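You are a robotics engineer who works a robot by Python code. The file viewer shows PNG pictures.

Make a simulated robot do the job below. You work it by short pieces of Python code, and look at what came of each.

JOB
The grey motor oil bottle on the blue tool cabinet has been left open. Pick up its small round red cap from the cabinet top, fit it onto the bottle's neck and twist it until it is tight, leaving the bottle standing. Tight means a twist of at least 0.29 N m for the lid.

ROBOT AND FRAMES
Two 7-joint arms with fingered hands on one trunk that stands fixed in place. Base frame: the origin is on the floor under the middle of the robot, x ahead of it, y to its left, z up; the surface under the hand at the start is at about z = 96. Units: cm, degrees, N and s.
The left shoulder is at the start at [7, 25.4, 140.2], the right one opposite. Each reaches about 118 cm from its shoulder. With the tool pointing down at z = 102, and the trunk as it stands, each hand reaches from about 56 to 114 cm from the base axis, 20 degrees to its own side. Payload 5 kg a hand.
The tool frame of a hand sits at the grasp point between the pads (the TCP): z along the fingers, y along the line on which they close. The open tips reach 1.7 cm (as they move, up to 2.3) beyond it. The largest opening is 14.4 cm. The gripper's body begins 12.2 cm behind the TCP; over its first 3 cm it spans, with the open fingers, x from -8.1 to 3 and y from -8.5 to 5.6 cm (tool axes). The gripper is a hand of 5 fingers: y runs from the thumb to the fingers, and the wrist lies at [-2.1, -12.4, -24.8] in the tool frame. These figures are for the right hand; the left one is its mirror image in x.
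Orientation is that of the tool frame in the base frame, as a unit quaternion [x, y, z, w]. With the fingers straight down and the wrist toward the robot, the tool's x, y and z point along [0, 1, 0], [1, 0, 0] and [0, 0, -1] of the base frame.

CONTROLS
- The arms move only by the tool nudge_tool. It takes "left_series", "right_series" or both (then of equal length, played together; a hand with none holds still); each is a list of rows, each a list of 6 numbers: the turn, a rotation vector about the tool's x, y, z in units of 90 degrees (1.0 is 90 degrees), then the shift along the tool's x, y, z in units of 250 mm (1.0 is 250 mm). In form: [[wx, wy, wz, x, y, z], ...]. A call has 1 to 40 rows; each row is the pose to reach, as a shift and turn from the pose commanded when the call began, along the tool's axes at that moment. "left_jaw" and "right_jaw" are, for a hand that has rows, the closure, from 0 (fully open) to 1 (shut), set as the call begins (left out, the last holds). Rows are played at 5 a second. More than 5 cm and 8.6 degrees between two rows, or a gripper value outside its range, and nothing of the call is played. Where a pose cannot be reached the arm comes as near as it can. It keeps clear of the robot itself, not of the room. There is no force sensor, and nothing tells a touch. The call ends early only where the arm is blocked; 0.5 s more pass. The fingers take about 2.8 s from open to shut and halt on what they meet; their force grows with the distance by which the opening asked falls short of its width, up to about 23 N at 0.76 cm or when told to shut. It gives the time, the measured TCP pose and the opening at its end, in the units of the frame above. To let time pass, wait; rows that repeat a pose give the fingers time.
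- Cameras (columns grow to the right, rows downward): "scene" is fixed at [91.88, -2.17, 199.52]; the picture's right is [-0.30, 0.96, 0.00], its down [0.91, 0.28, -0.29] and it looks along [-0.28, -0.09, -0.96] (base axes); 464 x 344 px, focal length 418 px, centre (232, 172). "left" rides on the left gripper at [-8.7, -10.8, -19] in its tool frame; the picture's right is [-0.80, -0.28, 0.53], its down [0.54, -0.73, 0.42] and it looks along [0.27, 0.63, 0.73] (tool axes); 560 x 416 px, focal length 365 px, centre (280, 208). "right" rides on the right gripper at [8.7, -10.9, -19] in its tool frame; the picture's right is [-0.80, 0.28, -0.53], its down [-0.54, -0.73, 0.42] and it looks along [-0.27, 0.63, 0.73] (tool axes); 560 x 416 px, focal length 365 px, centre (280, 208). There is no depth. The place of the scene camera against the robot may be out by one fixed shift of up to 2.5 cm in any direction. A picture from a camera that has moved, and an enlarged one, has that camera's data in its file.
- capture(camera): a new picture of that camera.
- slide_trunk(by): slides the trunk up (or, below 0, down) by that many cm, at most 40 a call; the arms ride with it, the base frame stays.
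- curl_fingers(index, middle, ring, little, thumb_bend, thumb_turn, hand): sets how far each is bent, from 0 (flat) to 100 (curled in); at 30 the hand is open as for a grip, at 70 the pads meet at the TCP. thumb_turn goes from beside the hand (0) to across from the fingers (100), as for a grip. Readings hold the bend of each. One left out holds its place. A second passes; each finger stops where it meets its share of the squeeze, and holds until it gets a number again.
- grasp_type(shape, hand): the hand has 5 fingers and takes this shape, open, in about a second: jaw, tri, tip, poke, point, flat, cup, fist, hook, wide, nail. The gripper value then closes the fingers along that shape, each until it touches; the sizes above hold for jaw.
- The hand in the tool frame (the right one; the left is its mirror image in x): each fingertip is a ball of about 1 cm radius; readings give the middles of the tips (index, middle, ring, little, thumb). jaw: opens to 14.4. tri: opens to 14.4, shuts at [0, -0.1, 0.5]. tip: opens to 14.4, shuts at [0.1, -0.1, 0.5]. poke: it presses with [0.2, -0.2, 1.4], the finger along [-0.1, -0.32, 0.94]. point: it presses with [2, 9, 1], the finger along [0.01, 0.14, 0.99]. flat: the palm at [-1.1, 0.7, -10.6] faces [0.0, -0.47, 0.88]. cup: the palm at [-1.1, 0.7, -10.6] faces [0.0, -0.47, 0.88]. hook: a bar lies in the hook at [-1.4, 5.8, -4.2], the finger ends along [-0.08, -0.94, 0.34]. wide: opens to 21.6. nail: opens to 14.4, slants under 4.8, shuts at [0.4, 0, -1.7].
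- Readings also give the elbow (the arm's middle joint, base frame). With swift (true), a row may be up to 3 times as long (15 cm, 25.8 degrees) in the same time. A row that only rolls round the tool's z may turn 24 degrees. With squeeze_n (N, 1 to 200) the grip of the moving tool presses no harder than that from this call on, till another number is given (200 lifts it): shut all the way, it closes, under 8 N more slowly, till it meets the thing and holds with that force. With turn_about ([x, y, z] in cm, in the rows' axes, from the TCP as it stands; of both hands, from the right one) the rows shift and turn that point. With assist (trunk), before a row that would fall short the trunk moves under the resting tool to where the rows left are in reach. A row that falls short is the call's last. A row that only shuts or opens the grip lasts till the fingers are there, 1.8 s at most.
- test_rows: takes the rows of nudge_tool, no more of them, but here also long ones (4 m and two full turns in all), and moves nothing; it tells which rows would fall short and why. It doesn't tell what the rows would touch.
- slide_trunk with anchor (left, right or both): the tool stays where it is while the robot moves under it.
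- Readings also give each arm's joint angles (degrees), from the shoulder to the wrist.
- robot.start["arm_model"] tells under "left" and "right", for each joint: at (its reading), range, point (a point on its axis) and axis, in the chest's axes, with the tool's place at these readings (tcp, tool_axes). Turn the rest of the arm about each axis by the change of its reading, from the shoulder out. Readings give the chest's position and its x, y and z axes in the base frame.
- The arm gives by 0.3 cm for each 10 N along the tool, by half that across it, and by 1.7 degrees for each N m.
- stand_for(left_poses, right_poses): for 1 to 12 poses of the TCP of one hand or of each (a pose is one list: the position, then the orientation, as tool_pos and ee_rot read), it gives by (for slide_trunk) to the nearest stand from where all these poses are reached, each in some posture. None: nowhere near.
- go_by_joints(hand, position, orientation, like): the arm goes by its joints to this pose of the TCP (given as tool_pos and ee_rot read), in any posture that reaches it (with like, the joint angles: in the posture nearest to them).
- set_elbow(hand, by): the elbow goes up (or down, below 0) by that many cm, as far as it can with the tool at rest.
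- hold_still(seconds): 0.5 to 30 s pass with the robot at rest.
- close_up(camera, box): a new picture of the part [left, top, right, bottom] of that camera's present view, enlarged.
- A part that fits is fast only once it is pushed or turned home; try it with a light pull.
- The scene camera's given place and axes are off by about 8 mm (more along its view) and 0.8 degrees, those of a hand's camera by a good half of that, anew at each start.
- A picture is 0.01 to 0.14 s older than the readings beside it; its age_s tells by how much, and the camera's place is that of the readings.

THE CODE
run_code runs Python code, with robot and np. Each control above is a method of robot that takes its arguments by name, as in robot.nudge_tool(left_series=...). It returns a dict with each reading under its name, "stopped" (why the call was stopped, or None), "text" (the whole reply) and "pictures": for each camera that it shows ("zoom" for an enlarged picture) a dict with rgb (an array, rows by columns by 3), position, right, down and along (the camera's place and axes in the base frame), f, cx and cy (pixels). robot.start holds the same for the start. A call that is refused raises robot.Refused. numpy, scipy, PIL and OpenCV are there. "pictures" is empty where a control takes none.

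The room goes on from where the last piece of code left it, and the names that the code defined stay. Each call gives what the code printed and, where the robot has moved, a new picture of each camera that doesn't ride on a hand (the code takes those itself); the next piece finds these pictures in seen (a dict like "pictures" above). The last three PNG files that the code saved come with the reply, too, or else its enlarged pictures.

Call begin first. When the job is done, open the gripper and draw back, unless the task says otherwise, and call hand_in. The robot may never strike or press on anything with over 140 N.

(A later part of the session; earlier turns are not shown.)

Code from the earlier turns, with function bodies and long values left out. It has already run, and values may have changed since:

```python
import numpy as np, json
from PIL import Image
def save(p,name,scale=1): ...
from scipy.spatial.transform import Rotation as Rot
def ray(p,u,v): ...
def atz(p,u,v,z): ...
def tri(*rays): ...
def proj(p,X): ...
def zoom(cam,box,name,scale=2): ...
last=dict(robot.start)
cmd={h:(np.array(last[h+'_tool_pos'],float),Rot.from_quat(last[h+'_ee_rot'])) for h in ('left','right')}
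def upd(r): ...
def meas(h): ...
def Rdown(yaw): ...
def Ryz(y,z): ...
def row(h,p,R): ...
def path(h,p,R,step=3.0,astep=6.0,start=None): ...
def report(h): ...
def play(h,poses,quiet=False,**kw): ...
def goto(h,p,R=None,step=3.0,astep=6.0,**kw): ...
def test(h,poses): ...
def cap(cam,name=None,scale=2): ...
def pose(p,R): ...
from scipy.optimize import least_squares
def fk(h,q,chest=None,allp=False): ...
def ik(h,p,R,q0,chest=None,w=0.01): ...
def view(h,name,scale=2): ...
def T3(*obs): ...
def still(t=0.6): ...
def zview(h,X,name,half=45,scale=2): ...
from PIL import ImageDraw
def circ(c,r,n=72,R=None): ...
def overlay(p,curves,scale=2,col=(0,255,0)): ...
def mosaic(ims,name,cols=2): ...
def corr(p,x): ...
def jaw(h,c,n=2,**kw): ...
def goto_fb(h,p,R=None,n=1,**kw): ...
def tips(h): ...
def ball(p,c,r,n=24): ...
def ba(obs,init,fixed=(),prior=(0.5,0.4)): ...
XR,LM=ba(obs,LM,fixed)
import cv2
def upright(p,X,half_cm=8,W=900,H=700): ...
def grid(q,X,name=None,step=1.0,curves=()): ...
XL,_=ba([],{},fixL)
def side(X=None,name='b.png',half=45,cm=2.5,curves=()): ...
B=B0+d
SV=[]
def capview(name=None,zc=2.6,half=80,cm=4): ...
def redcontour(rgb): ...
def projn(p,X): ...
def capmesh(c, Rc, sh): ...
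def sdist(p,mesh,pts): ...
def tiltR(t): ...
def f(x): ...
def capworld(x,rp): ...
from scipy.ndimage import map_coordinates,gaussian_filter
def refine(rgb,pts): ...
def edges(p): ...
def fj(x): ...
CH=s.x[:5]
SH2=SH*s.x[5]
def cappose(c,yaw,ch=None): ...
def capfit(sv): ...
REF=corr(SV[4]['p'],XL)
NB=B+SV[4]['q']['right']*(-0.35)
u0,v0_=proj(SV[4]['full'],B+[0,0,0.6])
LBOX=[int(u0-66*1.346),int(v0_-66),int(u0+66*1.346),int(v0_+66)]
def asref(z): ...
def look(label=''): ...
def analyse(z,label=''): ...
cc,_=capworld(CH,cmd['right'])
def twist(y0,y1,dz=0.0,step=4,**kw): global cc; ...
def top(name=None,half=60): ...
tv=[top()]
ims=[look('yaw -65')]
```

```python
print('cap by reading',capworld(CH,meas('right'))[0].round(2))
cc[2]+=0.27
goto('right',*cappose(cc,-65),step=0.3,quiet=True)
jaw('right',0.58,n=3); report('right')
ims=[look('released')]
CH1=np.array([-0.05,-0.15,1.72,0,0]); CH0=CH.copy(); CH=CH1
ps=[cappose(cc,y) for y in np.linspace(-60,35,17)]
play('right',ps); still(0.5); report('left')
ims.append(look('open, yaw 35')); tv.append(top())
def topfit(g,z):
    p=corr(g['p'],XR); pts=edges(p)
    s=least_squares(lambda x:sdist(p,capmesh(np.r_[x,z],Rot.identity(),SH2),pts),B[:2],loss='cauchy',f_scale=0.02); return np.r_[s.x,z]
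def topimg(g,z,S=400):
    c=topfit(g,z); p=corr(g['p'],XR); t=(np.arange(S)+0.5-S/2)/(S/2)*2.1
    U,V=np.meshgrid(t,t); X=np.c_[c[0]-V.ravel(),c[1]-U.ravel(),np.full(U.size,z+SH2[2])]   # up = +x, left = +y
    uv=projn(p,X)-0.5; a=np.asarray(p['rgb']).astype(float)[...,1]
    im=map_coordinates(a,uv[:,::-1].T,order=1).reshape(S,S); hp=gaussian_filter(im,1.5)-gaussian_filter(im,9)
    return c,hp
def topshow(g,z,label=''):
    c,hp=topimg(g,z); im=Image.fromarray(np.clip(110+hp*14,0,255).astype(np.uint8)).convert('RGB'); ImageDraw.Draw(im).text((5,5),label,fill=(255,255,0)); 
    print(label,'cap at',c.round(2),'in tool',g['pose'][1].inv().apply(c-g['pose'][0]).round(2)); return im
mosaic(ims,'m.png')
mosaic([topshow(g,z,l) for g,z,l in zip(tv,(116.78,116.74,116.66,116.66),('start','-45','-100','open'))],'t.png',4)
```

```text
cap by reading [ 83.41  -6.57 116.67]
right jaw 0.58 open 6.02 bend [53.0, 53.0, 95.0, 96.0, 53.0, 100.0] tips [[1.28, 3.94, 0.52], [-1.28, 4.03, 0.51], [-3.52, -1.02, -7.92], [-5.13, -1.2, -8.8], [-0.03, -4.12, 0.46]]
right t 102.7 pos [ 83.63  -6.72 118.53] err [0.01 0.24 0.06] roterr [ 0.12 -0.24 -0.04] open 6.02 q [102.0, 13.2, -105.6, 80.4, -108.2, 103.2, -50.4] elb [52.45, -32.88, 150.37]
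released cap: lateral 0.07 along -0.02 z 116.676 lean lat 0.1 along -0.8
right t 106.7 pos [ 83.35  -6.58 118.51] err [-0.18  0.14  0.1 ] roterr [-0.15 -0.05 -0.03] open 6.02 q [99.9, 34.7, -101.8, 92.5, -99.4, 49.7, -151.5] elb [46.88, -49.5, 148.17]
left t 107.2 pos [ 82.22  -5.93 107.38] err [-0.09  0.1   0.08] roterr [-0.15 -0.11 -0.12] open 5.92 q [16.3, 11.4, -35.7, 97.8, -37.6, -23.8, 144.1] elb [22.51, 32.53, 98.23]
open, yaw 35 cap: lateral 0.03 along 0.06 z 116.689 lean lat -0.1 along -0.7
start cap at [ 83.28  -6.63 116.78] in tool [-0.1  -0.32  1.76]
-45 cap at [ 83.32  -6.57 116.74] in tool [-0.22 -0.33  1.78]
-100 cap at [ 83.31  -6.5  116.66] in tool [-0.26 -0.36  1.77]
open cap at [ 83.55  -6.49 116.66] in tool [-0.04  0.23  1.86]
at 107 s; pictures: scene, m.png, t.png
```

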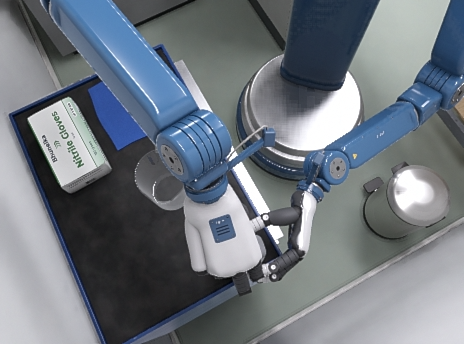

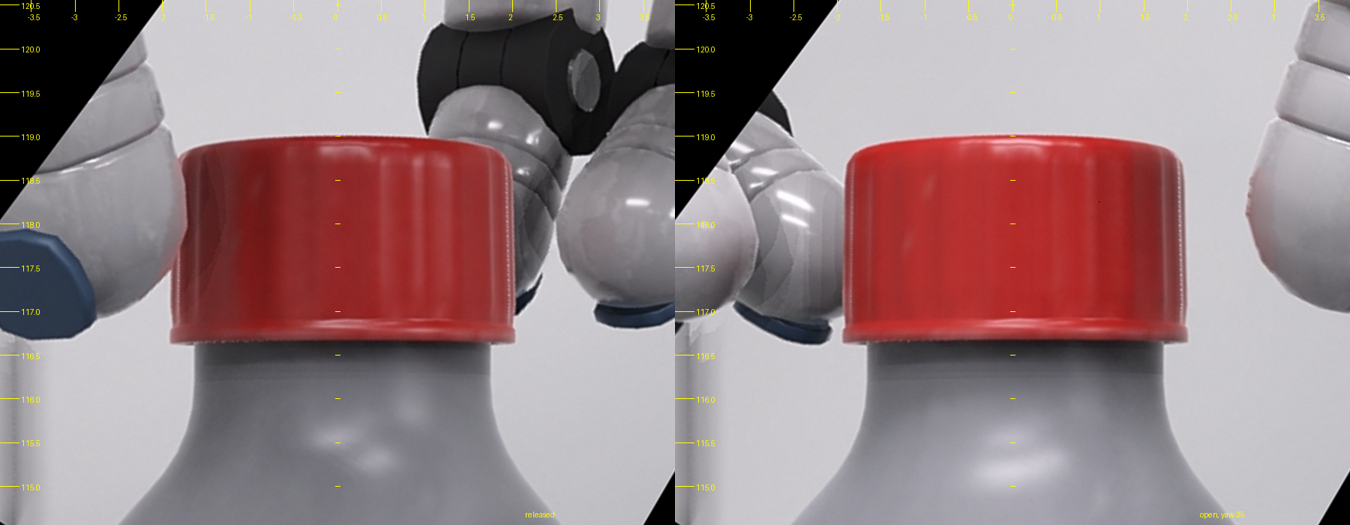

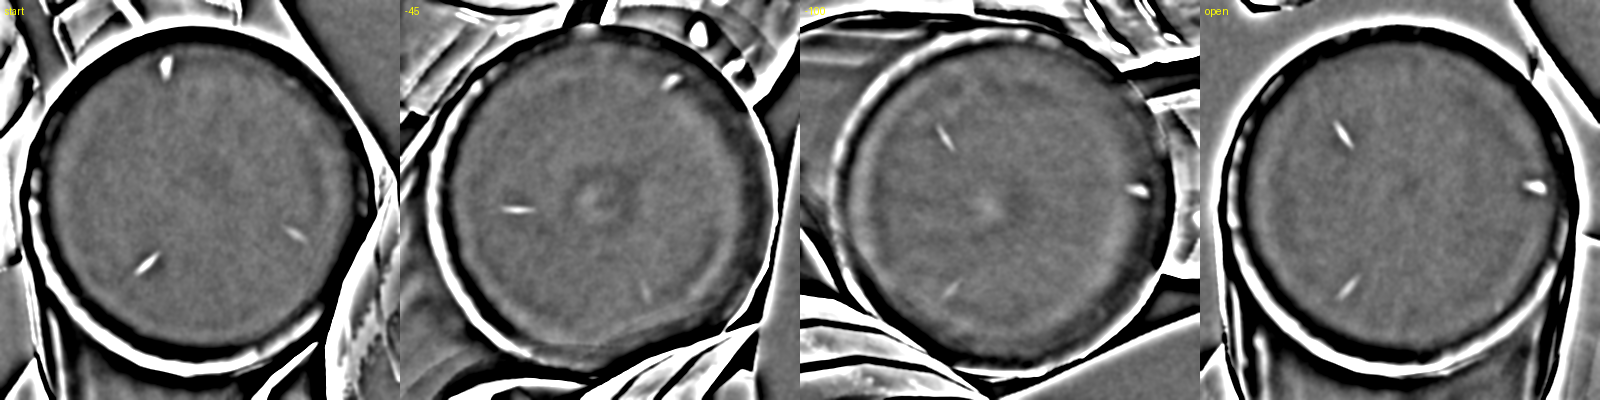

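```python
def polar(hp,S=400):
    r=np.linspace(0.55,1.58,40)/2.1*S/2; a=np.radians(np.arange(0,360,0.5))
    P=map_coordinates(hp,[S/2-0.5-np.outer(r,np.cos(a)),S/2-0.5+np.outer(r,np.sin(a))],order=1)   # a clockwise from up
    return np.clip(P-1.0,0,5)*(abs(P)<25)
TPL=polar(topimg(tv[3],116.66)[1])
def capangle(g,z):
    P=polar(topimg(g,z)[1]); cc_=np.fft.irfft((np.fft.rfft(P,axis=1)*np.conj(np.fft.rfft(TPL,axis=1))).sum(0)); k=cc_.argmax(); return (k*0.5+100)%360
print([capangle(g,z) for g,z in zip(tv,(116.78,116.74,116.66,116.66))])
def yawof(h):
    return np.degrees((meas(h)[1]*cmd[h][1].inv()).as_rotvec()[2])
LZ=[];TI=[]
def status(label,z):
    zl_=robot.close_up(camera='left',box=LBOX)['pictures']['zoom']; LZ.append(zl_); im=analyse(zl_,label); g=top(); tv.append(g); TI.append(topshow(g,z,label))
    print('   cap angle %.1f | yaw err right %.2f left %.2f | left pos'%(capangle(g,z),yawof('right'),yawof('left')),last['left_tool_pos'],'tipsL',[last['left_fingertips'][i] for i in (0,1,4)],'tipsR',[last['right_fingertips'][i] for i in (0,1,4)])
    return im
cc=cc+Rdown(35).apply([0.03,0.2,0.1]); print(cc)
goto('right',*cappose(cc,35),quiet=True)
jaw('right',1.0,n=5,squeeze_n=15); still(0.5); report('right')
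ims=[status('grip2',116.68)]
twist(35,-15,0.1); still(0.5); ims.append(status('yaw -15',116.62))
twist(-15,-65,0.05); still(0.5); ims.append(status('yaw -65',116.57))
mosaic(ims,'m.png'); mosaic(TI[-3:],'t.png',3)
```

```text
[np.float64(1.0), np.float64(45.0), np.float64(100.5), np.float64(100.0)]
[ 83.57828346  -6.71019216 116.59      ]
right jaw 1.0 open 2.82 bend [64.0, 63.0, 100.0, 100.0, 60.0, 100.0] tips [[1.34, 2.11, 0.6], [-1.19, 2.21, 0.62], [-3.51, -0.88, -9.2], [-5.24, -0.84, -10.02], [0.1, -2.97, 0.5]]
right t 111.8 pos [ 83.6   -6.55 118.31] err [-0.07  0.03  0.  ] roterr [ 0.    0.   -0.03] open 2.82 q [99.7, 34.4, -101.7, 92.1, -99.5, 49.7, -151.4] elb [46.94, -48.93, 147.8]
grip2 cap: lateral 0.03 along 0.01 z 116.688 lean lat -0.3 along -0.8
grip2 cap at [ 83.45  -6.58 116.68] in tool [ 0.06 -0.14  1.63]
   cap angle 100.0 | yaw err right -0.03 left -0.12 | left pos [82.23, -5.95, 107.38] tipsL [[-1.0, 4.17, 0.77], [1.62, 4.16, 1.04], [0.05, -3.15, 0.67]] tipsR [[1.34, 2.11, 0.6], [-1.19, 2.21, 0.62], [0.1, -2.97, 0.5]]
right t 114.9 pos [ 83.71  -6.35 118.32] err [-0.03  0.35  0.11] roterr [-0.11 -0.23  0.05] open 2.78 q [104.3, 25.6, -106.6, 94.4, -116.2, 75.6, -90.6] elb [49.74, -42.75, 150.95]
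yaw -15 cap: lateral 0.06 along -0.03 z 116.630 lean lat -0.8 along -0.6
yaw -15 cap at [ 83.46  -6.65 116.62] in tool [-0.31 -0.15  1.7 ]
   cap angle 150.0 | yaw err right 0.05 left -0.26 | left pos [82.2, -5.92, 107.39] tipsL [[-1.0, 4.17, 0.77], [1.62, 4.16, 1.04], [0.05, -3.15, 0.67]] tipsR [[1.2, 2.1, 0.58], [-1.2, 2.26, 0.46], [0.1, -2.97, 0.5]]
right t 118.4 pos [ 83.62  -6.67 118.37] err [-0.07  0.16  0.21] roterr [-0.12 -0.5  -0.18] open 2.59 q [102.0, 12.9, -105.5, 78.1, -105.7, 102.8, -53.1] elb [52.47, -32.45, 149.88]
yaw -65 cap: lateral -0.02 along -0.32 z 116.556 lean lat -0.4 along -0.9
yaw -65 cap at [ 83.55  -6.38 116.57] in tool [ 0.   -0.28  1.8 ]
   cap angle 200.5 | yaw err right -0.04 left -0.15 | left pos [82.2, -5.89, 107.39] tipsL [[-0.99, 4.23, 0.77], [1.62, 4.16, 1.04], [0.05, -3.15, 0.67]] tipsR [[1.2, 2.1, 0.58], [-1.2, 2.31, 0.58], [-0.01, -2.91, 0.51]]
at 119 s; pictures: scene, m.png, t.png
```

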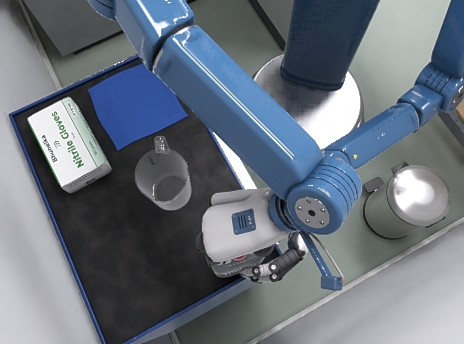

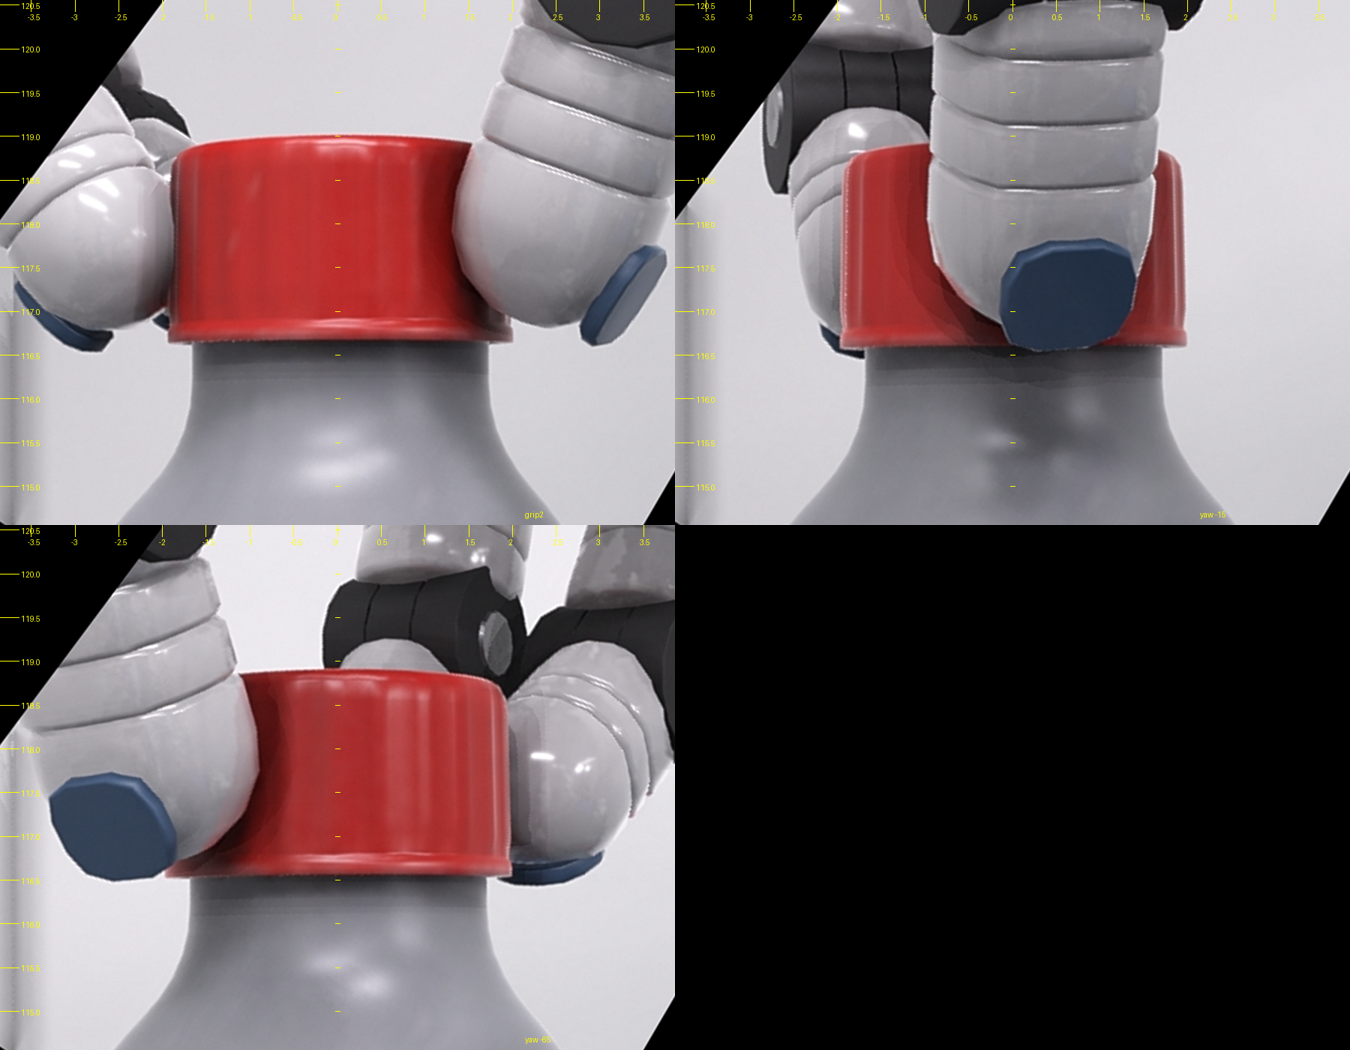

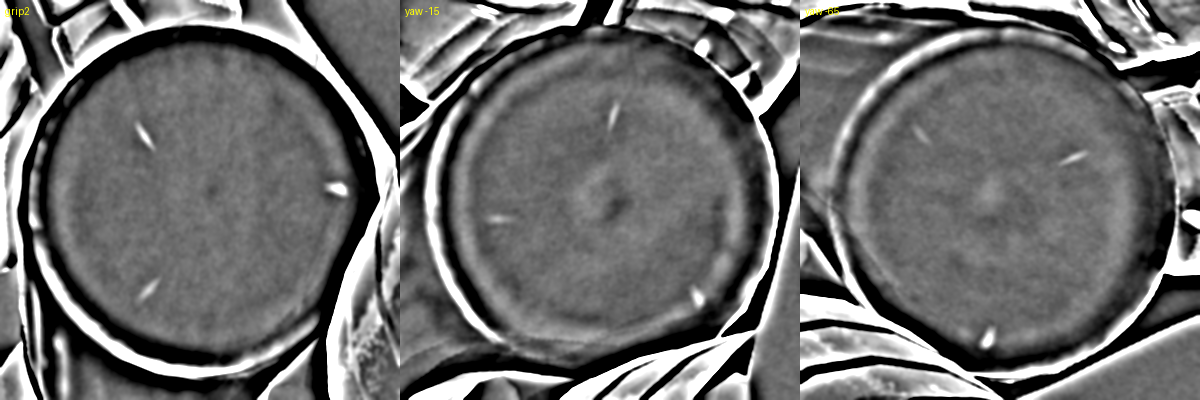

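```python
def regrip(yfrom,yto,sq):
    global cc
    cc=cc+[0,0,0.1]
    goto('right',*cappose(cc,yfrom),quiet=True)
    jaw('right',0.58,n=3)
    play('right',[cappose(cc,y) for y in np.linspace(yfrom,yto,int(abs(yto-yfrom)/6)+2)[1:]],quiet=True); still(0.5)
    g=top(); c=topfit(g,zc_); it=g['pose'][1].inv().apply(c-g['pose'][0]); print('open: cap in tool',it.round(2),'angle',capangle(g,zc_))
    d=it-[-0.05,-0.1,1.75]; d[2]=0; cc=cc+g['pose'][1].apply(d)*0.6
    goto('right',*cappose(cc,yto),quiet=True)
    jaw('right',1.0,n=5,squeeze_n=sq); still(0.5); report('right')
BBOX=[215,240,335,329]
def labelpic(): return np.asarray(robot.close_up(camera='left',box=BBOX)['pictures']['zoom']['rgb'])
lab0=labelpic(); Image.fromarray(lab0.astype(np.uint8)).save('lab.png')
def labshift():
    a=labelpic().astype(np.float32)[...,1]; b=lab0.astype(np.float32)[...,1]
    T=b[170:290,130:300]; res=cv2.matchTemplate(a,T,cv2.TM_CCOEFF_NORMED); _,mx,_,loc=cv2.minMaxLoc(res); return (loc[0]-130,loc[1]-170,round(mx,2))
zc_=116.57
regrip(-65,35,15)
ims=[status('grip3',zc_)]; print('label',labshift()); a0=capangle(tv[-1],zc_); yaw=35
for k in range(5):
    twist(yaw,yaw-20,0.035,quiet=True); yaw-=20; still(0.5); zc_-=0.022
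    ims.append(status('yaw %d'%yaw,zc_)); ls=labshift(); a=capangle(tv[-1],zc_); lag=((35-yaw)-(a-a0)+180)%360-180; print('   lag',lag,'label',ls)
    if lag>3 or abs(ls[0])+abs(ls[1])>25: break
mosaic(ims[-4:],'m.png'); mosaic(TI[-3:],'t.png',3)
```

```text
right jaw 0.58 open 6.18 bend [53.0, 53.0, 95.0, 96.0, 53.0, 100.0] tips [[1.18, 3.97, 0.55], [-1.22, 4.17, 0.49], [-3.52, -0.95, -7.92], [-5.26, -1.22, -8.79], [0.03, -4.16, 0.37]]
open: cap in tool [-0.1  -0.26  1.77] angle 198.5
right jaw 1.0 open 2.96 bend [64.0, 63.0, 100.0, 100.0, 60.0, 100.0] tips [[1.21, 2.13, 0.67], [-1.17, 2.28, 0.46], [-3.56, -0.75, -9.2], [-5.21, -0.79, -9.98], [-0.01, -2.95, 0.39]]
right t 129.6 pos [ 83.49  -6.5  118.37] err [-0.12  0.16  0.11] roterr [-0.15 -0.05 -0.28] open 2.97 q [100.4, 34.4, -102.3, 92.4, -99.2, 49.5, -150.9] elb [47.3, -49.13, 148.07]
grip3 cap: lateral 0.04 along -0.01 z 116.572 lean lat -0.2 along -0.5
grip3 cap at [ 83.41  -6.64 116.57] in tool [-0.06 -0.14  1.8 ]
   cap angle 200.0 | yaw err right -0.28 left -0.01 | left pos [82.34, -5.88, 107.41] tipsL [[-1.0, 4.15, 0.84], [1.62, 4.16, 1.04], [0.05, -3.15, 0.67]] tipsR [[1.32, 2.12, 0.5], [-1.28, 2.31, 0.53], [-0.01, -2.95, 0.39]]
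label (0, 0, 1.0)
yaw 15 cap: lateral 0.06 along -0.29 z 116.532 lean lat -0.1 along -0.9
yaw 15 cap at [ 83.33  -6.57 116.55] in tool [-0.15 -0.31  1.84]
   cap angle 220.0 | yaw err right 0.11 left -0.01 | left pos [82.35, -5.88, 107.41] tipsL [[-1.0, 4.15, 0.84], [1.62, 4.16, 1.04], [0.05, -3.15, 0.67]] tipsR [[1.32, 2.12, 0.5], [-1.28, 2.31, 0.53], [0.05, -2.89, 0.42]]
   lag 0.0 label (0, 0, 1.0)
yaw -5 cap: lateral 0.06 along -0.02 z 116.528 lean lat -0.1 along -0.1
yaw -5 cap at [ 83.36  -6.54 116.53] in tool [-0.17 -0.21  1.82]
   cap angle 239.0 | yaw err right 0.06 left -0.19 | left pos [82.34, -5.9, 107.41] tipsL [[-0.97, 4.13, 0.82], [1.62, 4.16, 1.04], [0.05, -3.15, 0.67]] tipsR [[1.32, 2.12, 0.5], [-1.28, 2.31, 0.53], [-0.07, -2.88, 0.44]]
   lag 1.0 label (-1, 0, 1.0)
yaw -25 cap: lateral 0.07 along -0.03 z 116.500 lean lat 0.6 along -0.2
yaw -25 cap at [ 83.34  -6.63 116.5 ] in tool [-0.15 -0.21  1.77]
   cap angle 258.5 | yaw err right -0.16 left -0.19 | left pos [82.32, -5.9, 107.42] tipsL [[-0.97, 4.13, 0.82], [1.62, 4.16, 1.04], [0.05, -3.15, 0.67]] tipsR [[1.32, 2.12, 0.5], [-1.28, 2.31, 0.53], [0.04, -2.94, 0.4]]
   lag 1.5 label (0, 1, 1.0)
yaw -45 cap: lateral 0.11 along -0.02 z 116.479 lean lat -0.2 along 0.0
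yaw -45 cap at [ 83.21  -6.71 116.48] in tool [-0.33 -0.2   1.83]
   cap angle 270.0 | yaw err right 0.39 left -0.73 | left pos [82.21, -5.9, 107.38] tipsL [[-0.97, 4.13, 0.82], [1.61, 4.13, 1.01], [0.11, -3.17, 0.68]] tipsR [[1.31, 1.98, 0.54], [-1.26, 2.42, 0.45], [-0.11, -2.9, 0.35]]
   lag 10.0 label (-1, 2, 0.98)
at 137 s; pictures: scene, lab.png, m.png, t.png
```

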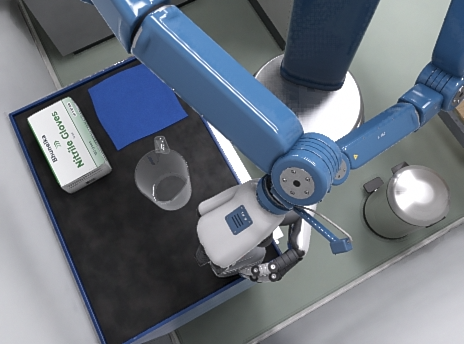

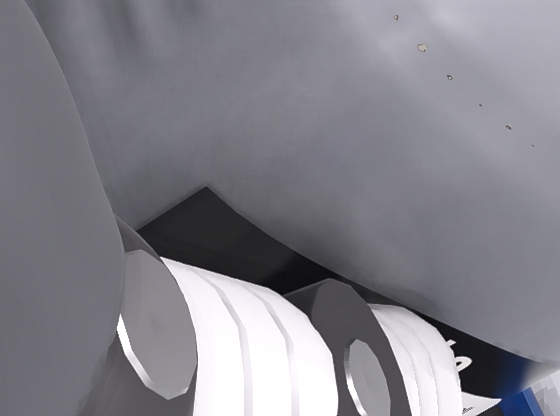

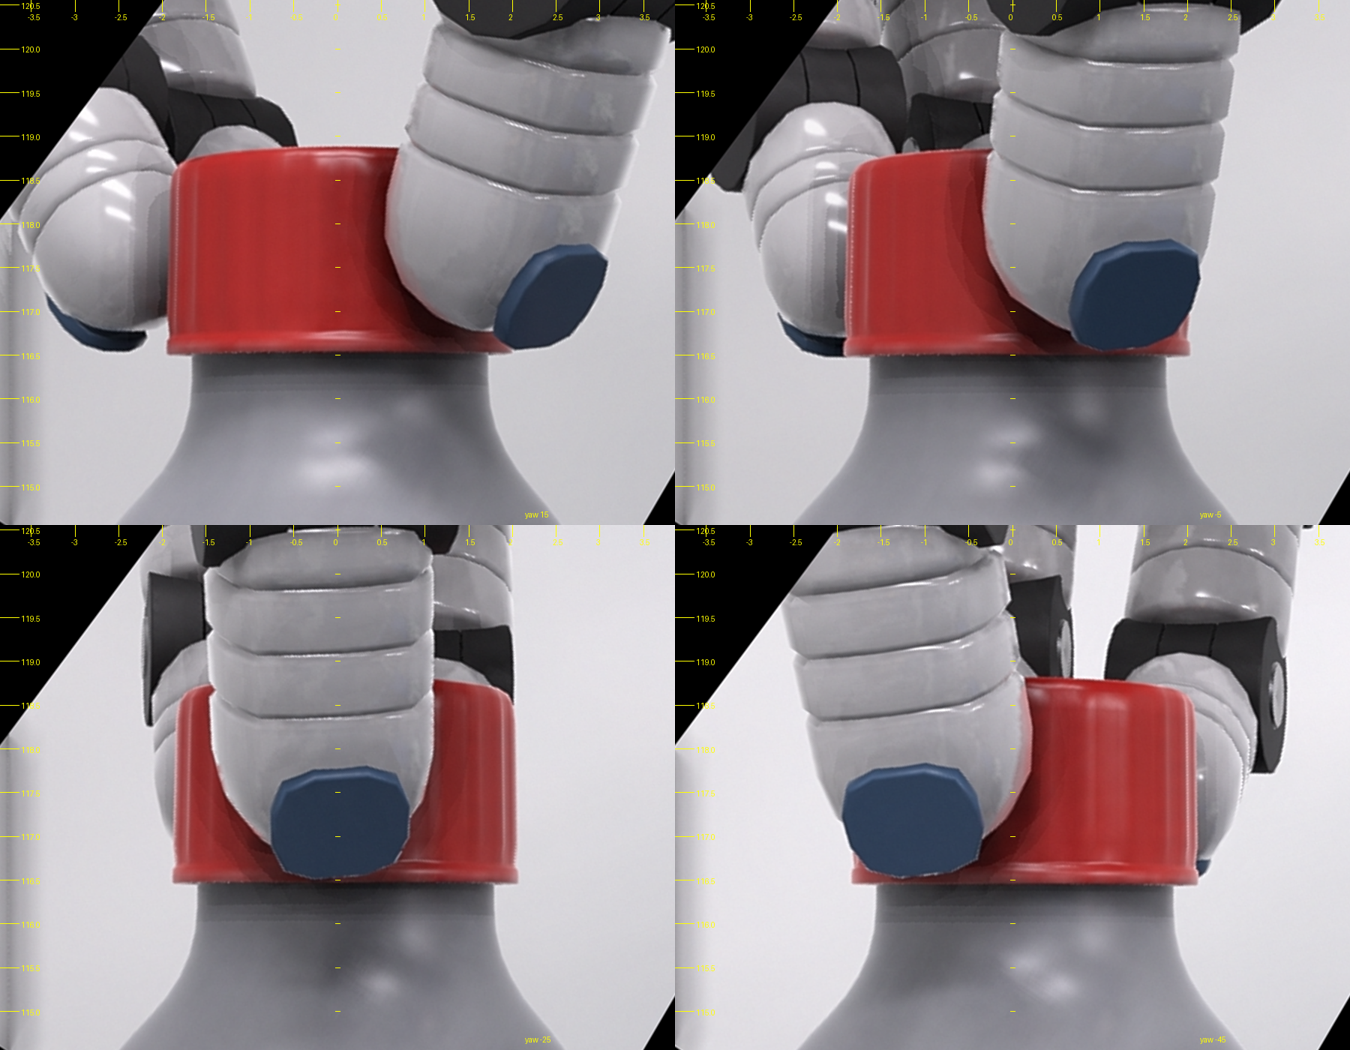

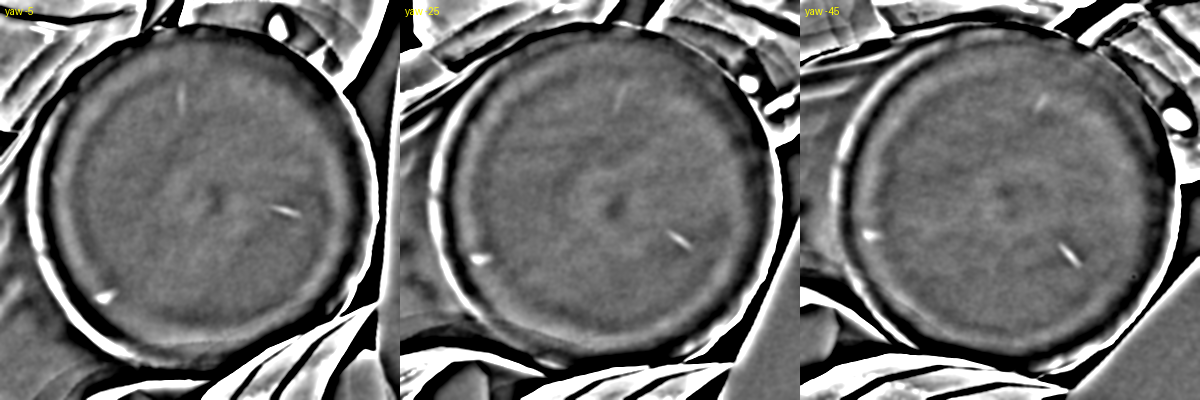

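```python
for k in range(2):
    twist(yaw,yaw-5,0.0,step=2.5,quiet=True); yaw-=5; still(0.5)
    ims.append(status('yaw %d'%yaw,116.48)); ls=labshift(); a=capangle(tv[-1],116.48); lag=((35-yaw)-(a-a0)+180)%360-180; print('   lag',lag,'label',ls); report('right'); report('left')
overlay(tv[-1]['p'],[],2).save('a.png')
```

```text
yaw -50 cap: lateral 0.13 along -0.06 z 116.481 lean lat 0.1 along -0.1
yaw -50 cap at [ 83.25  -6.66 116.48] in tool [-0.33 -0.19  1.82]
   cap angle 273.0 | yaw err right 0.75 left -0.66 | left pos [82.2, -5.89, 107.38] tipsL [[-0.97, 4.13, 0.82], [1.52, 4.1, 1.04], [0.11, -3.17, 0.68]] tipsR [[1.31, 1.98, 0.54], [-1.08, 2.47, 0.55], [-0.04, -2.92, 0.36]]
   lag 12.0 label (0, 2, 0.97)
right t 138.3 pos [ 83.61  -6.59 118.3 ] err [-0.04  0.28  0.18] roterr [-0.14 -0.29  0.75] open 2.95 q [103.2, 16.7, -106.5, 84.9, -110.1, 94.9, -63.6] elb [51.86, -35.54, 151.18]
left t 138.3 pos [ 82.2   -5.89 107.38] err [-0.11  0.14  0.08] roterr [ 0.03 -0.11 -0.66] open 5.92 q [16.7, 12.0, -36.1, 98.1, -36.5, -23.8, 143.9] elb [23.04, 33.27, 98.2]
yaw -55 cap: lateral 0.25 along -0.05 z 116.483 lean lat 0.2 along 0.0
yaw -55 cap at [ 83.02  -6.73 116.48] in tool [-0.51 -0.23  1.83]
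   cap angle 276.0 | yaw err right 0.53 left -0.80 | left pos [82.1, -5.88, 107.43] tipsL [[-0.97, 4.13, 0.82], [1.52, 4.1, 1.04], [0.11, -3.17, 0.68]] tipsR [[1.13, 2.02, 0.58], [-1.33, 2.45, 0.57], [0.03, -2.84, 0.35]]
   lag 14.0 label (0, 4, 0.94)
right t 139.6 pos [ 83.57  -6.61 118.31] err [-0.07  0.28  0.19] roterr [-0.25  0.04  0.53] open 3.0 q [102.8, 15.2, -106.3, 82.5, -108.5, 97.7, -60.4] elb [51.79, -34.2, 150.99]
left t 139.6 pos [ 82.1   -5.88 107.43] err [-0.21  0.15  0.13] roterr [-0.18 -0.18 -0.8 ] open 5.92 q [16.7, 12.1, -36.1, 98.2, -36.5, -23.8, 143.8] elb [23.31, 33.25, 98.3]
at 140 s; pictures: scene, a.png
```

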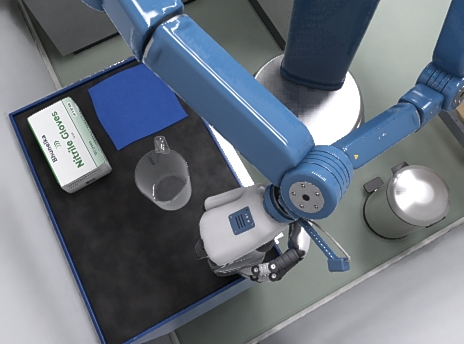

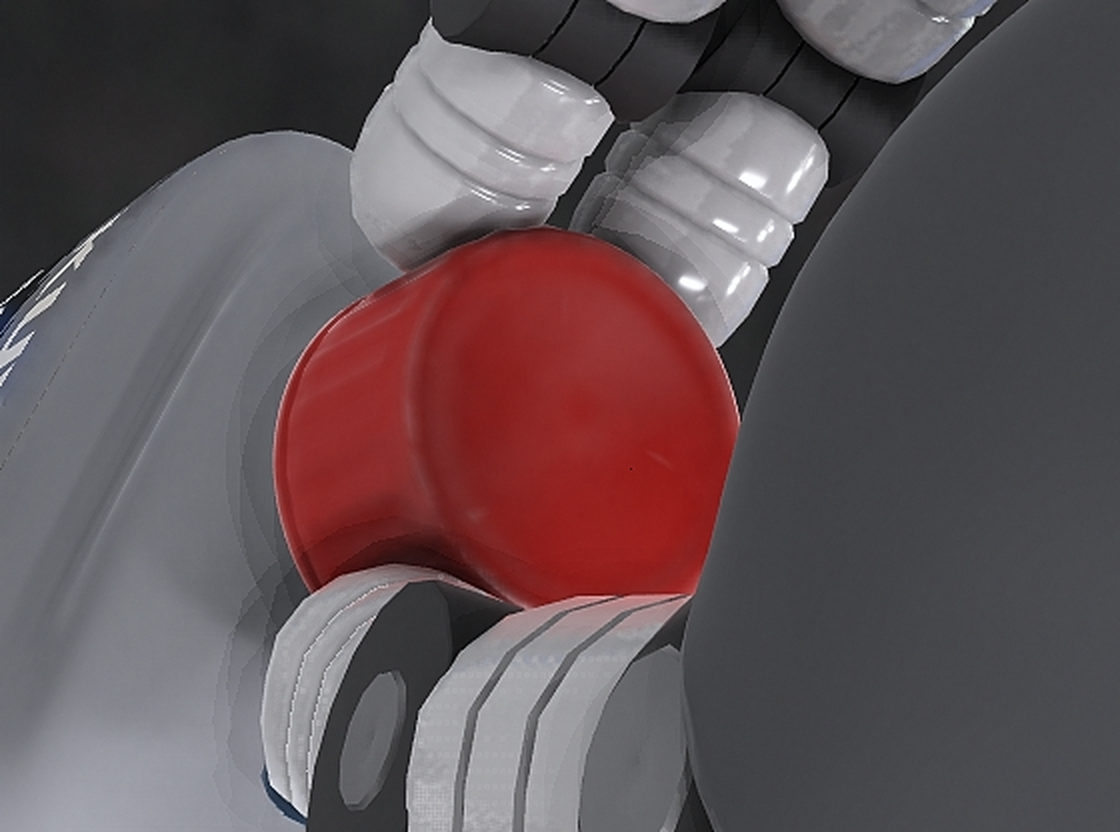

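```python
zc_=116.48
fullL_loaded=cap('left')
twist(yaw,yaw+3,0,quiet=True); yaw+=3
regrip(yaw,15,200); yaw=15
ims=[status('grip4',zc_)]; print('label',labshift()); report('left')
fullL_free=cap('left','a.png')
zs=zoom('scene',[180,190,310,300],'zb.png',2)
```

```text
right jaw 0.58 open 6.07 bend [53.0, 53.0, 95.0, 96.0, 53.0, 100.0] tips [[1.22, 3.97, 0.56], [-1.28, 4.08, 0.52], [-3.52, -0.99, -7.96], [-5.18, -1.16, -8.83], [0.02, -4.17, 0.41]]
open: cap in tool [-0.18 -0.28  1.88] angle 274.0
right jaw 1.0 open 2.73 bend [63.0, 62.0, 100.0, 100.0, 61.0, 100.0] tips [[1.2, 2.25, 0.6], [-1.33, 2.39, 0.46], [-3.64, -0.9, -9.06], [-5.22, -0.97, -9.78], [0.04, -2.83, 0.41]]
right t 149.4 pos [ 83.45  -6.55 118.21] err [-0.11  0.26 -0.01] roterr [ 0.13 -0.39 -0.05] open 2.73 q [103.0, 32.3, -105.6, 95.9, -111.6, 56.9, -121.7] elb [47.53, -47.52, 149.96]
grip4 cap: lateral 0.15 along -0.27 z 116.481 lean lat -0.3 along -0.7
grip4 cap at [ 83.49  -6.64 116.48] in tool [-0.1   0.    1.73]
   cap angle 275.0 | yaw err right -0.05 left -0.04 | left pos [82.3, -5.72, 107.34] tipsL [[-0.97, 4.13, 0.82], [1.52, 4.1, 1.04], [-0.05, -3.14, 0.7]] tipsR [[1.2, 2.25, 0.6], [-1.33, 2.39, 0.46], [0.04, -2.83, 0.41]]
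label (0, 1, 0.96)
left t 149.4 pos [ 82.3   -5.72 107.34] err [-0.01  0.31  0.04] roterr [-0.07 -0.14 -0.04] open 5.92 q [16.5, 11.5, -35.8, 98.0, -37.1, -24.1, 143.8] elb [22.84, 32.42, 98.2]
zb.png (344, 464, 3) {'position': array([ 91.88,  -2.17, 199.52]), 'right': array([-0.296 ,  0.9552,  0.    ]), 'down': array([ 0.9141,  0.2832, -0.2903]), 'along': array([-0.2773, -0.0859, -0.9569]), 'f': 1308.1, 'cx': 191.3, 'cy': -56.3, 'age_s': 0.074}
at 149 s; pictures: scene, a.png, zb.png
```

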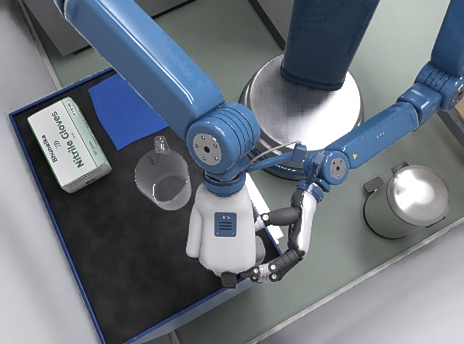

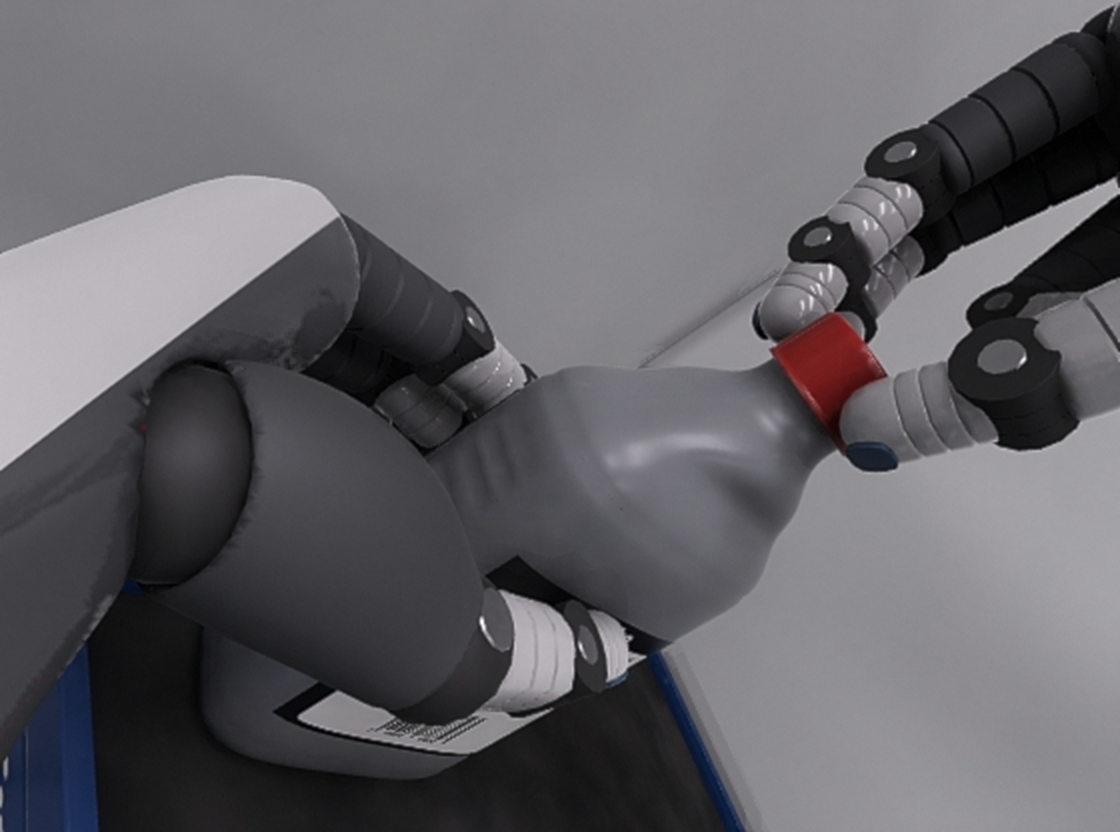

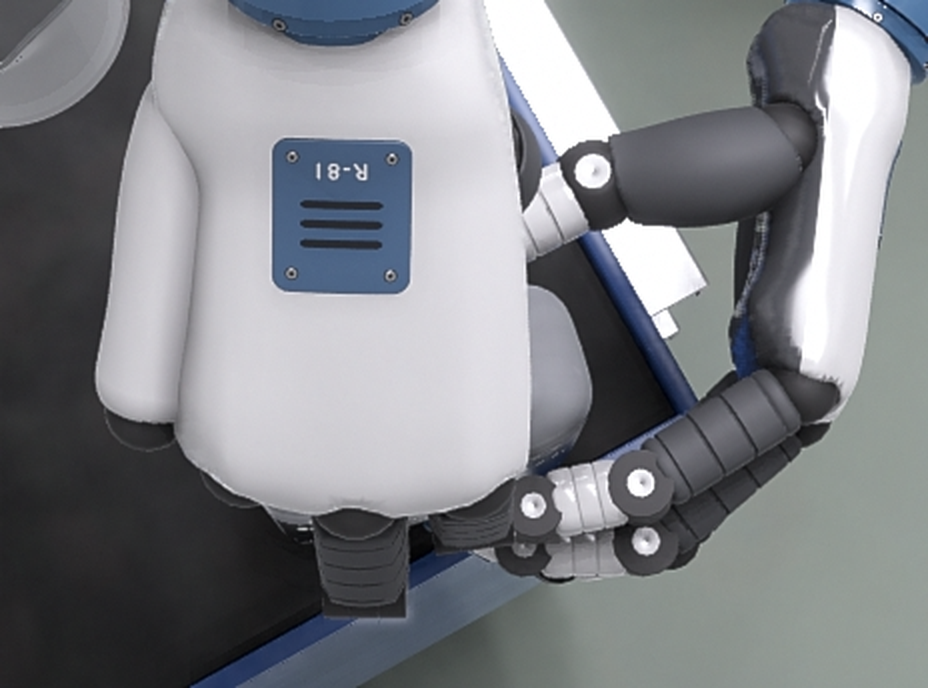

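```python
a0=capangle(tv[-1],zc_); log=[]
for k in range(6):
    twist(yaw,yaw-4,0.015,step=2,quiet=True); yaw-=4; still(0.5)
    ims.append(status('yaw %d'%yaw,zc_)); ls=labshift(); a=capangle(tv[-1],zc_); lag=((15-yaw)-(a-a0)+180)%360-180; print('   lag',lag,'label',ls)
    log.append((yaw,a,round(yawof('right'),2),round(yawof('left'),2)))
    if min(yawof('right'),-yawof('left'))>1.05 or abs(ls[0])+abs(ls[1])>25: break
print(log)
fullL_l2=cap('left','a.png'); overlay(tv[-1]['p'],[],2).save('b.png')
```

```text
yaw 11 cap: lateral 0.15 along -0.26 z 116.481 lean lat -0.2 along -0.7
yaw 11 cap at [ 83.43  -6.61 116.48] in tool [-0.03 -0.08  1.73]
   cap angle 275.5 | yaw err right 0.28 left -0.30 | left pos [82.33, -5.77, 107.33] tipsL [[-0.97, 4.13, 0.82], [1.52, 4.1, 1.04], [-0.05, -3.14, 0.7]] tipsR [[1.28, 2.09, 0.6], [-1.33, 2.39, 0.46], [-0.07, -2.84, 0.34]]
   lag 3.5 label (-1, 0, 0.93)
yaw 7 cap: lateral 0.18 along -0.28 z 116.476 lean lat -0.1 along -0.7
yaw 7 cap at [ 83.59  -6.75 116.48] in tool [-0.24  0.05  1.82]
   cap angle 276.0 | yaw err right 0.46 left -0.48 | left pos [82.36, -5.84, 107.35] tipsL [[-0.99, 4.14, 0.75], [1.56, 4.19, 1.04], [-0.05, -3.14, 0.7]] tipsR [[1.28, 2.09, 0.6], [-1.24, 2.48, 0.59], [-0.15, -2.77, 0.37]]
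   lag 7.0 label (-1, 0, 0.9)
yaw 3 cap: lateral 0.18 along -0.24 z 116.478 lean lat -0.2 along -0.7
yaw 3 cap at [ 83.68  -6.91 116.48] in tool [-0.4   0.11  1.79]
   cap angle 278.5 | yaw err right 0.49 left -0.62 | left pos [82.33, -5.83, 107.35] tipsL [[-0.99, 4.14, 0.75], [1.56, 4.19, 1.04], [-0.05, -3.14, 0.7]] tipsR [[1.28, 2.09, 0.6], [-1.24, 2.48, 0.59], [-0.15, -2.77, 0.37]]
   lag 8.5 label (-1, 0, 0.82)
yaw -1 cap: lateral 0.25 along -0.22 z 116.468 lean lat 0.2 along -0.7
yaw -1 cap at [ 83.34  -6.83 116.48] in tool [-0.32 -0.17  1.77]
   cap angle 279.0 | yaw err right 0.76 left -0.77 | left pos [82.26, -5.89, 107.42] tipsL [[-0.99, 4.14, 0.75], [1.56, 4.19, 1.04], [-0.05, -3.14, 0.7]] tipsR [[1.21, 1.87, 0.46], [-1.24, 2.48, 0.59], [0.23, -2.71, 0.41]]
   lag 12.0 label (26, 9, 0.8)
[(11, np.float64(275.5), np.float64(0.28), np.float64(-0.3)), (7, np.float64(276.0), np.float64(0.46), np.float64(-0.48)), (3, np.float64(278.5), np.float64(0.49), np.float64(-0.62)), (-1, np.float64(279.0), np.float64(0.76), np.float64(-0.77))]
at 154 s; pictures: scene, a.png, b.png
```

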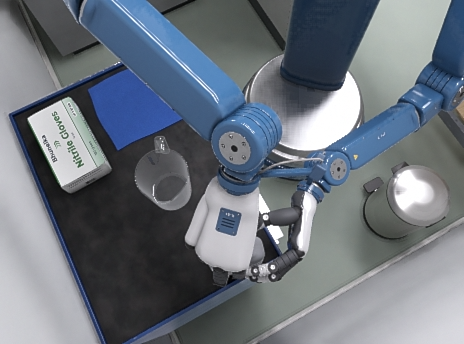

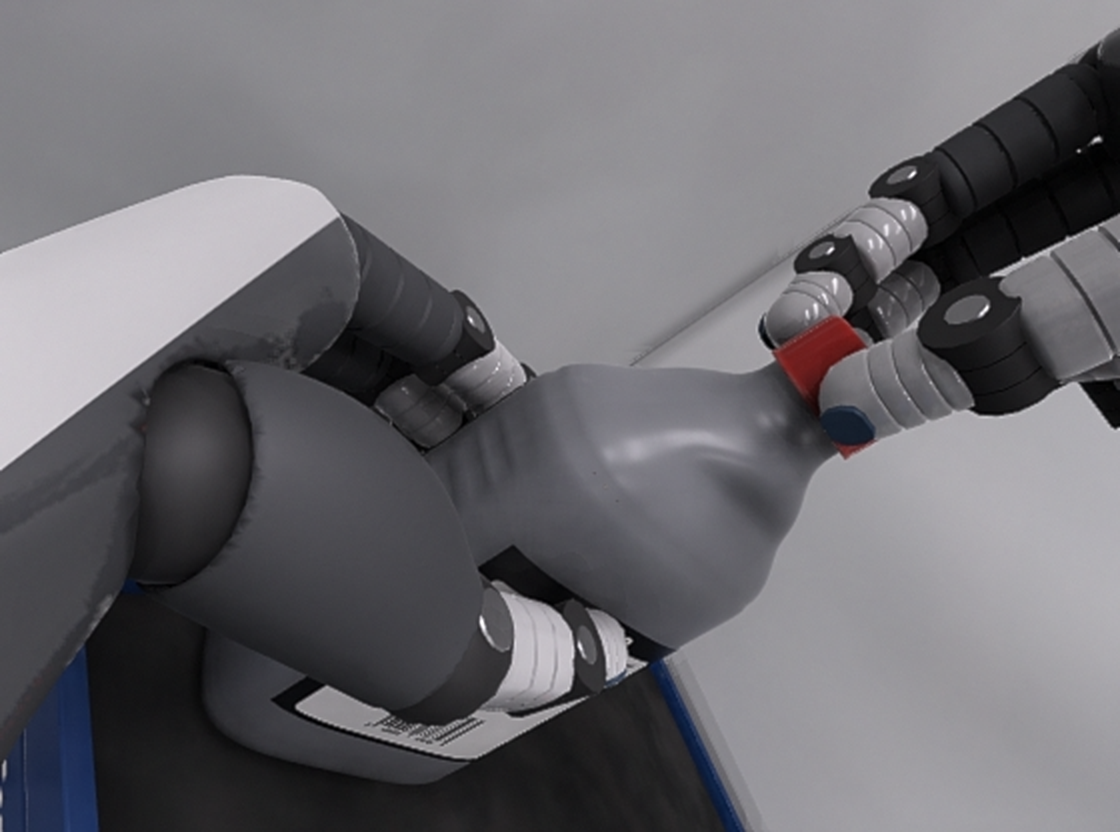

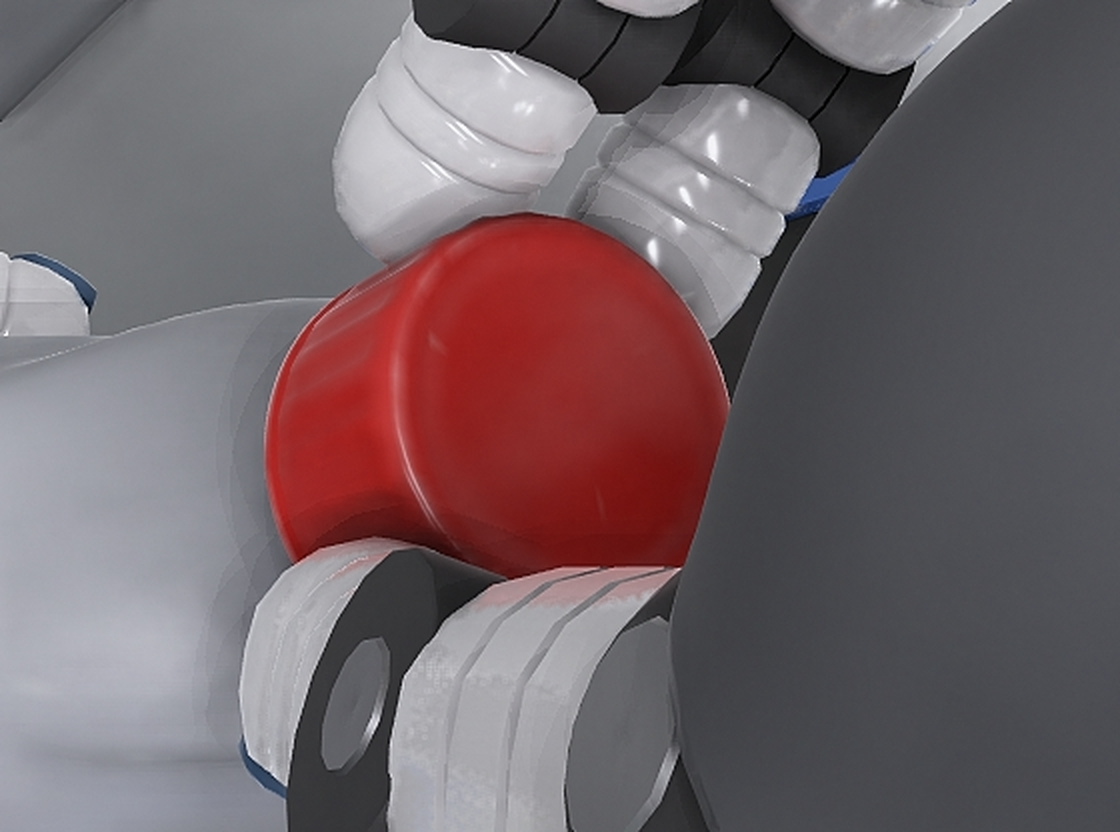

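```python
labs=[Image.fromarray(lab0.astype(np.uint8)),Image.fromarray(labelpic().astype(np.uint8))]
for k in range(2):
    twist(yaw,yaw-4,0.0,step=2,quiet=True); yaw-=4; still(0.5)
    ims.append(status('yaw %d'%yaw,zc_)); a=capangle(tv[-1],zc_); labs.append(Image.fromarray(labelpic().astype(np.uint8)))
    log.append((yaw,a,round(yawof('right'),2),round(yawof('left'),2))); report('right'); report('left')
print(log)
mosaic(labs,'m.png'); fullL_l3=cap('left','a.png'); overlay(tv[-1]['p'],[],2).save('b.png')
```

```text
yaw -5 cap: lateral 0.34 along -0.23 z 116.471 lean lat 0.4 along -0.7
yaw -5 cap at [ 83.39  -6.74 116.48] in tool [-0.17 -0.16  1.74]
   cap angle 282.0 | yaw err right 0.70 left -0.84 | left pos [82.28, -5.86, 107.41] tipsL [[-0.99, 4.14, 0.75], [1.56, 4.19, 1.04], [-0.05, -3.14, 0.7]] tipsR [[1.27, 1.87, 0.58], [-1.24, 2.48, 0.59], [0.23, -2.71, 0.41]]
right t 155.4 pos [ 83.56  -6.58 118.22] err [-0.02  0.28  0.06] roterr [-0.01 -0.32  0.7 ] open 2.67 q [103.7, 28.5, -106.3, 96.1, -116.6, 68.8, -100.1] elb [48.71, -44.63, 151.07]
left t 155.4 pos [ 82.28  -5.86 107.41] err [-0.03  0.17  0.11] roterr [-0.15 -0.11 -0.84] open 5.91 q [16.8, 12.0, -36.1, 97.9, -36.5, -23.6, 143.9] elb [22.98, 33.23, 98.34]
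yaw -9 cap: lateral 0.37 along -0.04 z 116.478 lean lat 0.5 along -0.3
yaw -9 cap at [ 83.35  -7.03 116.48] in tool [-0.58 -0.1   1.72]
   cap angle 283.0 | yaw err right 0.56 left -0.84 | left pos [82.24, -5.87, 107.42] tipsL [[-0.99, 4.14, 0.75], [1.56, 4.19, 1.04], [0.13, -3.21, 0.7]] tipsR [[1.27, 1.87, 0.58], [-1.34, 2.49, 0.44], [0.04, -2.67, 0.37]]
right t 156.7 pos [ 83.53  -6.47 118.2 ] err [-0.06  0.4   0.04] roterr [-0.01 -0.16  0.56] open 2.67 q [103.8, 27.6, -106.3, 95.8, -116.7, 71.4, -96.2] elb [48.98, -43.95, 150.73]
left t 156.7 pos [ 82.24  -5.87 107.42] err [-0.07  0.16  0.12] roterr [-0.15 -0.11 -0.84] open 5.89 q [16.8, 12.1, -36.1, 97.9, -36.4, -23.5, 143.8] elb [22.98, 33.23, 98.34]
[(11, np.float64(275.5), np.float64(0.28), np.float64(-0.3)), (7, np.float64(276.0), np.float64(0.46), np.float64(-0.48)), (3, np.float64(278.5), np.float64(0.49), np.float64(-0.62)), (-1, np.float64(279.0), np.float64(0.76), np.float64(-0.77)), (-5, np.float64(282.0), np.float64(0.7), np.float64(-0.84)), (-9, np.float64(283.0), np.float64(0.56), np.float64(-0.84))]
at 157 s; pictures: scene, m.png, a.png, b.png
```

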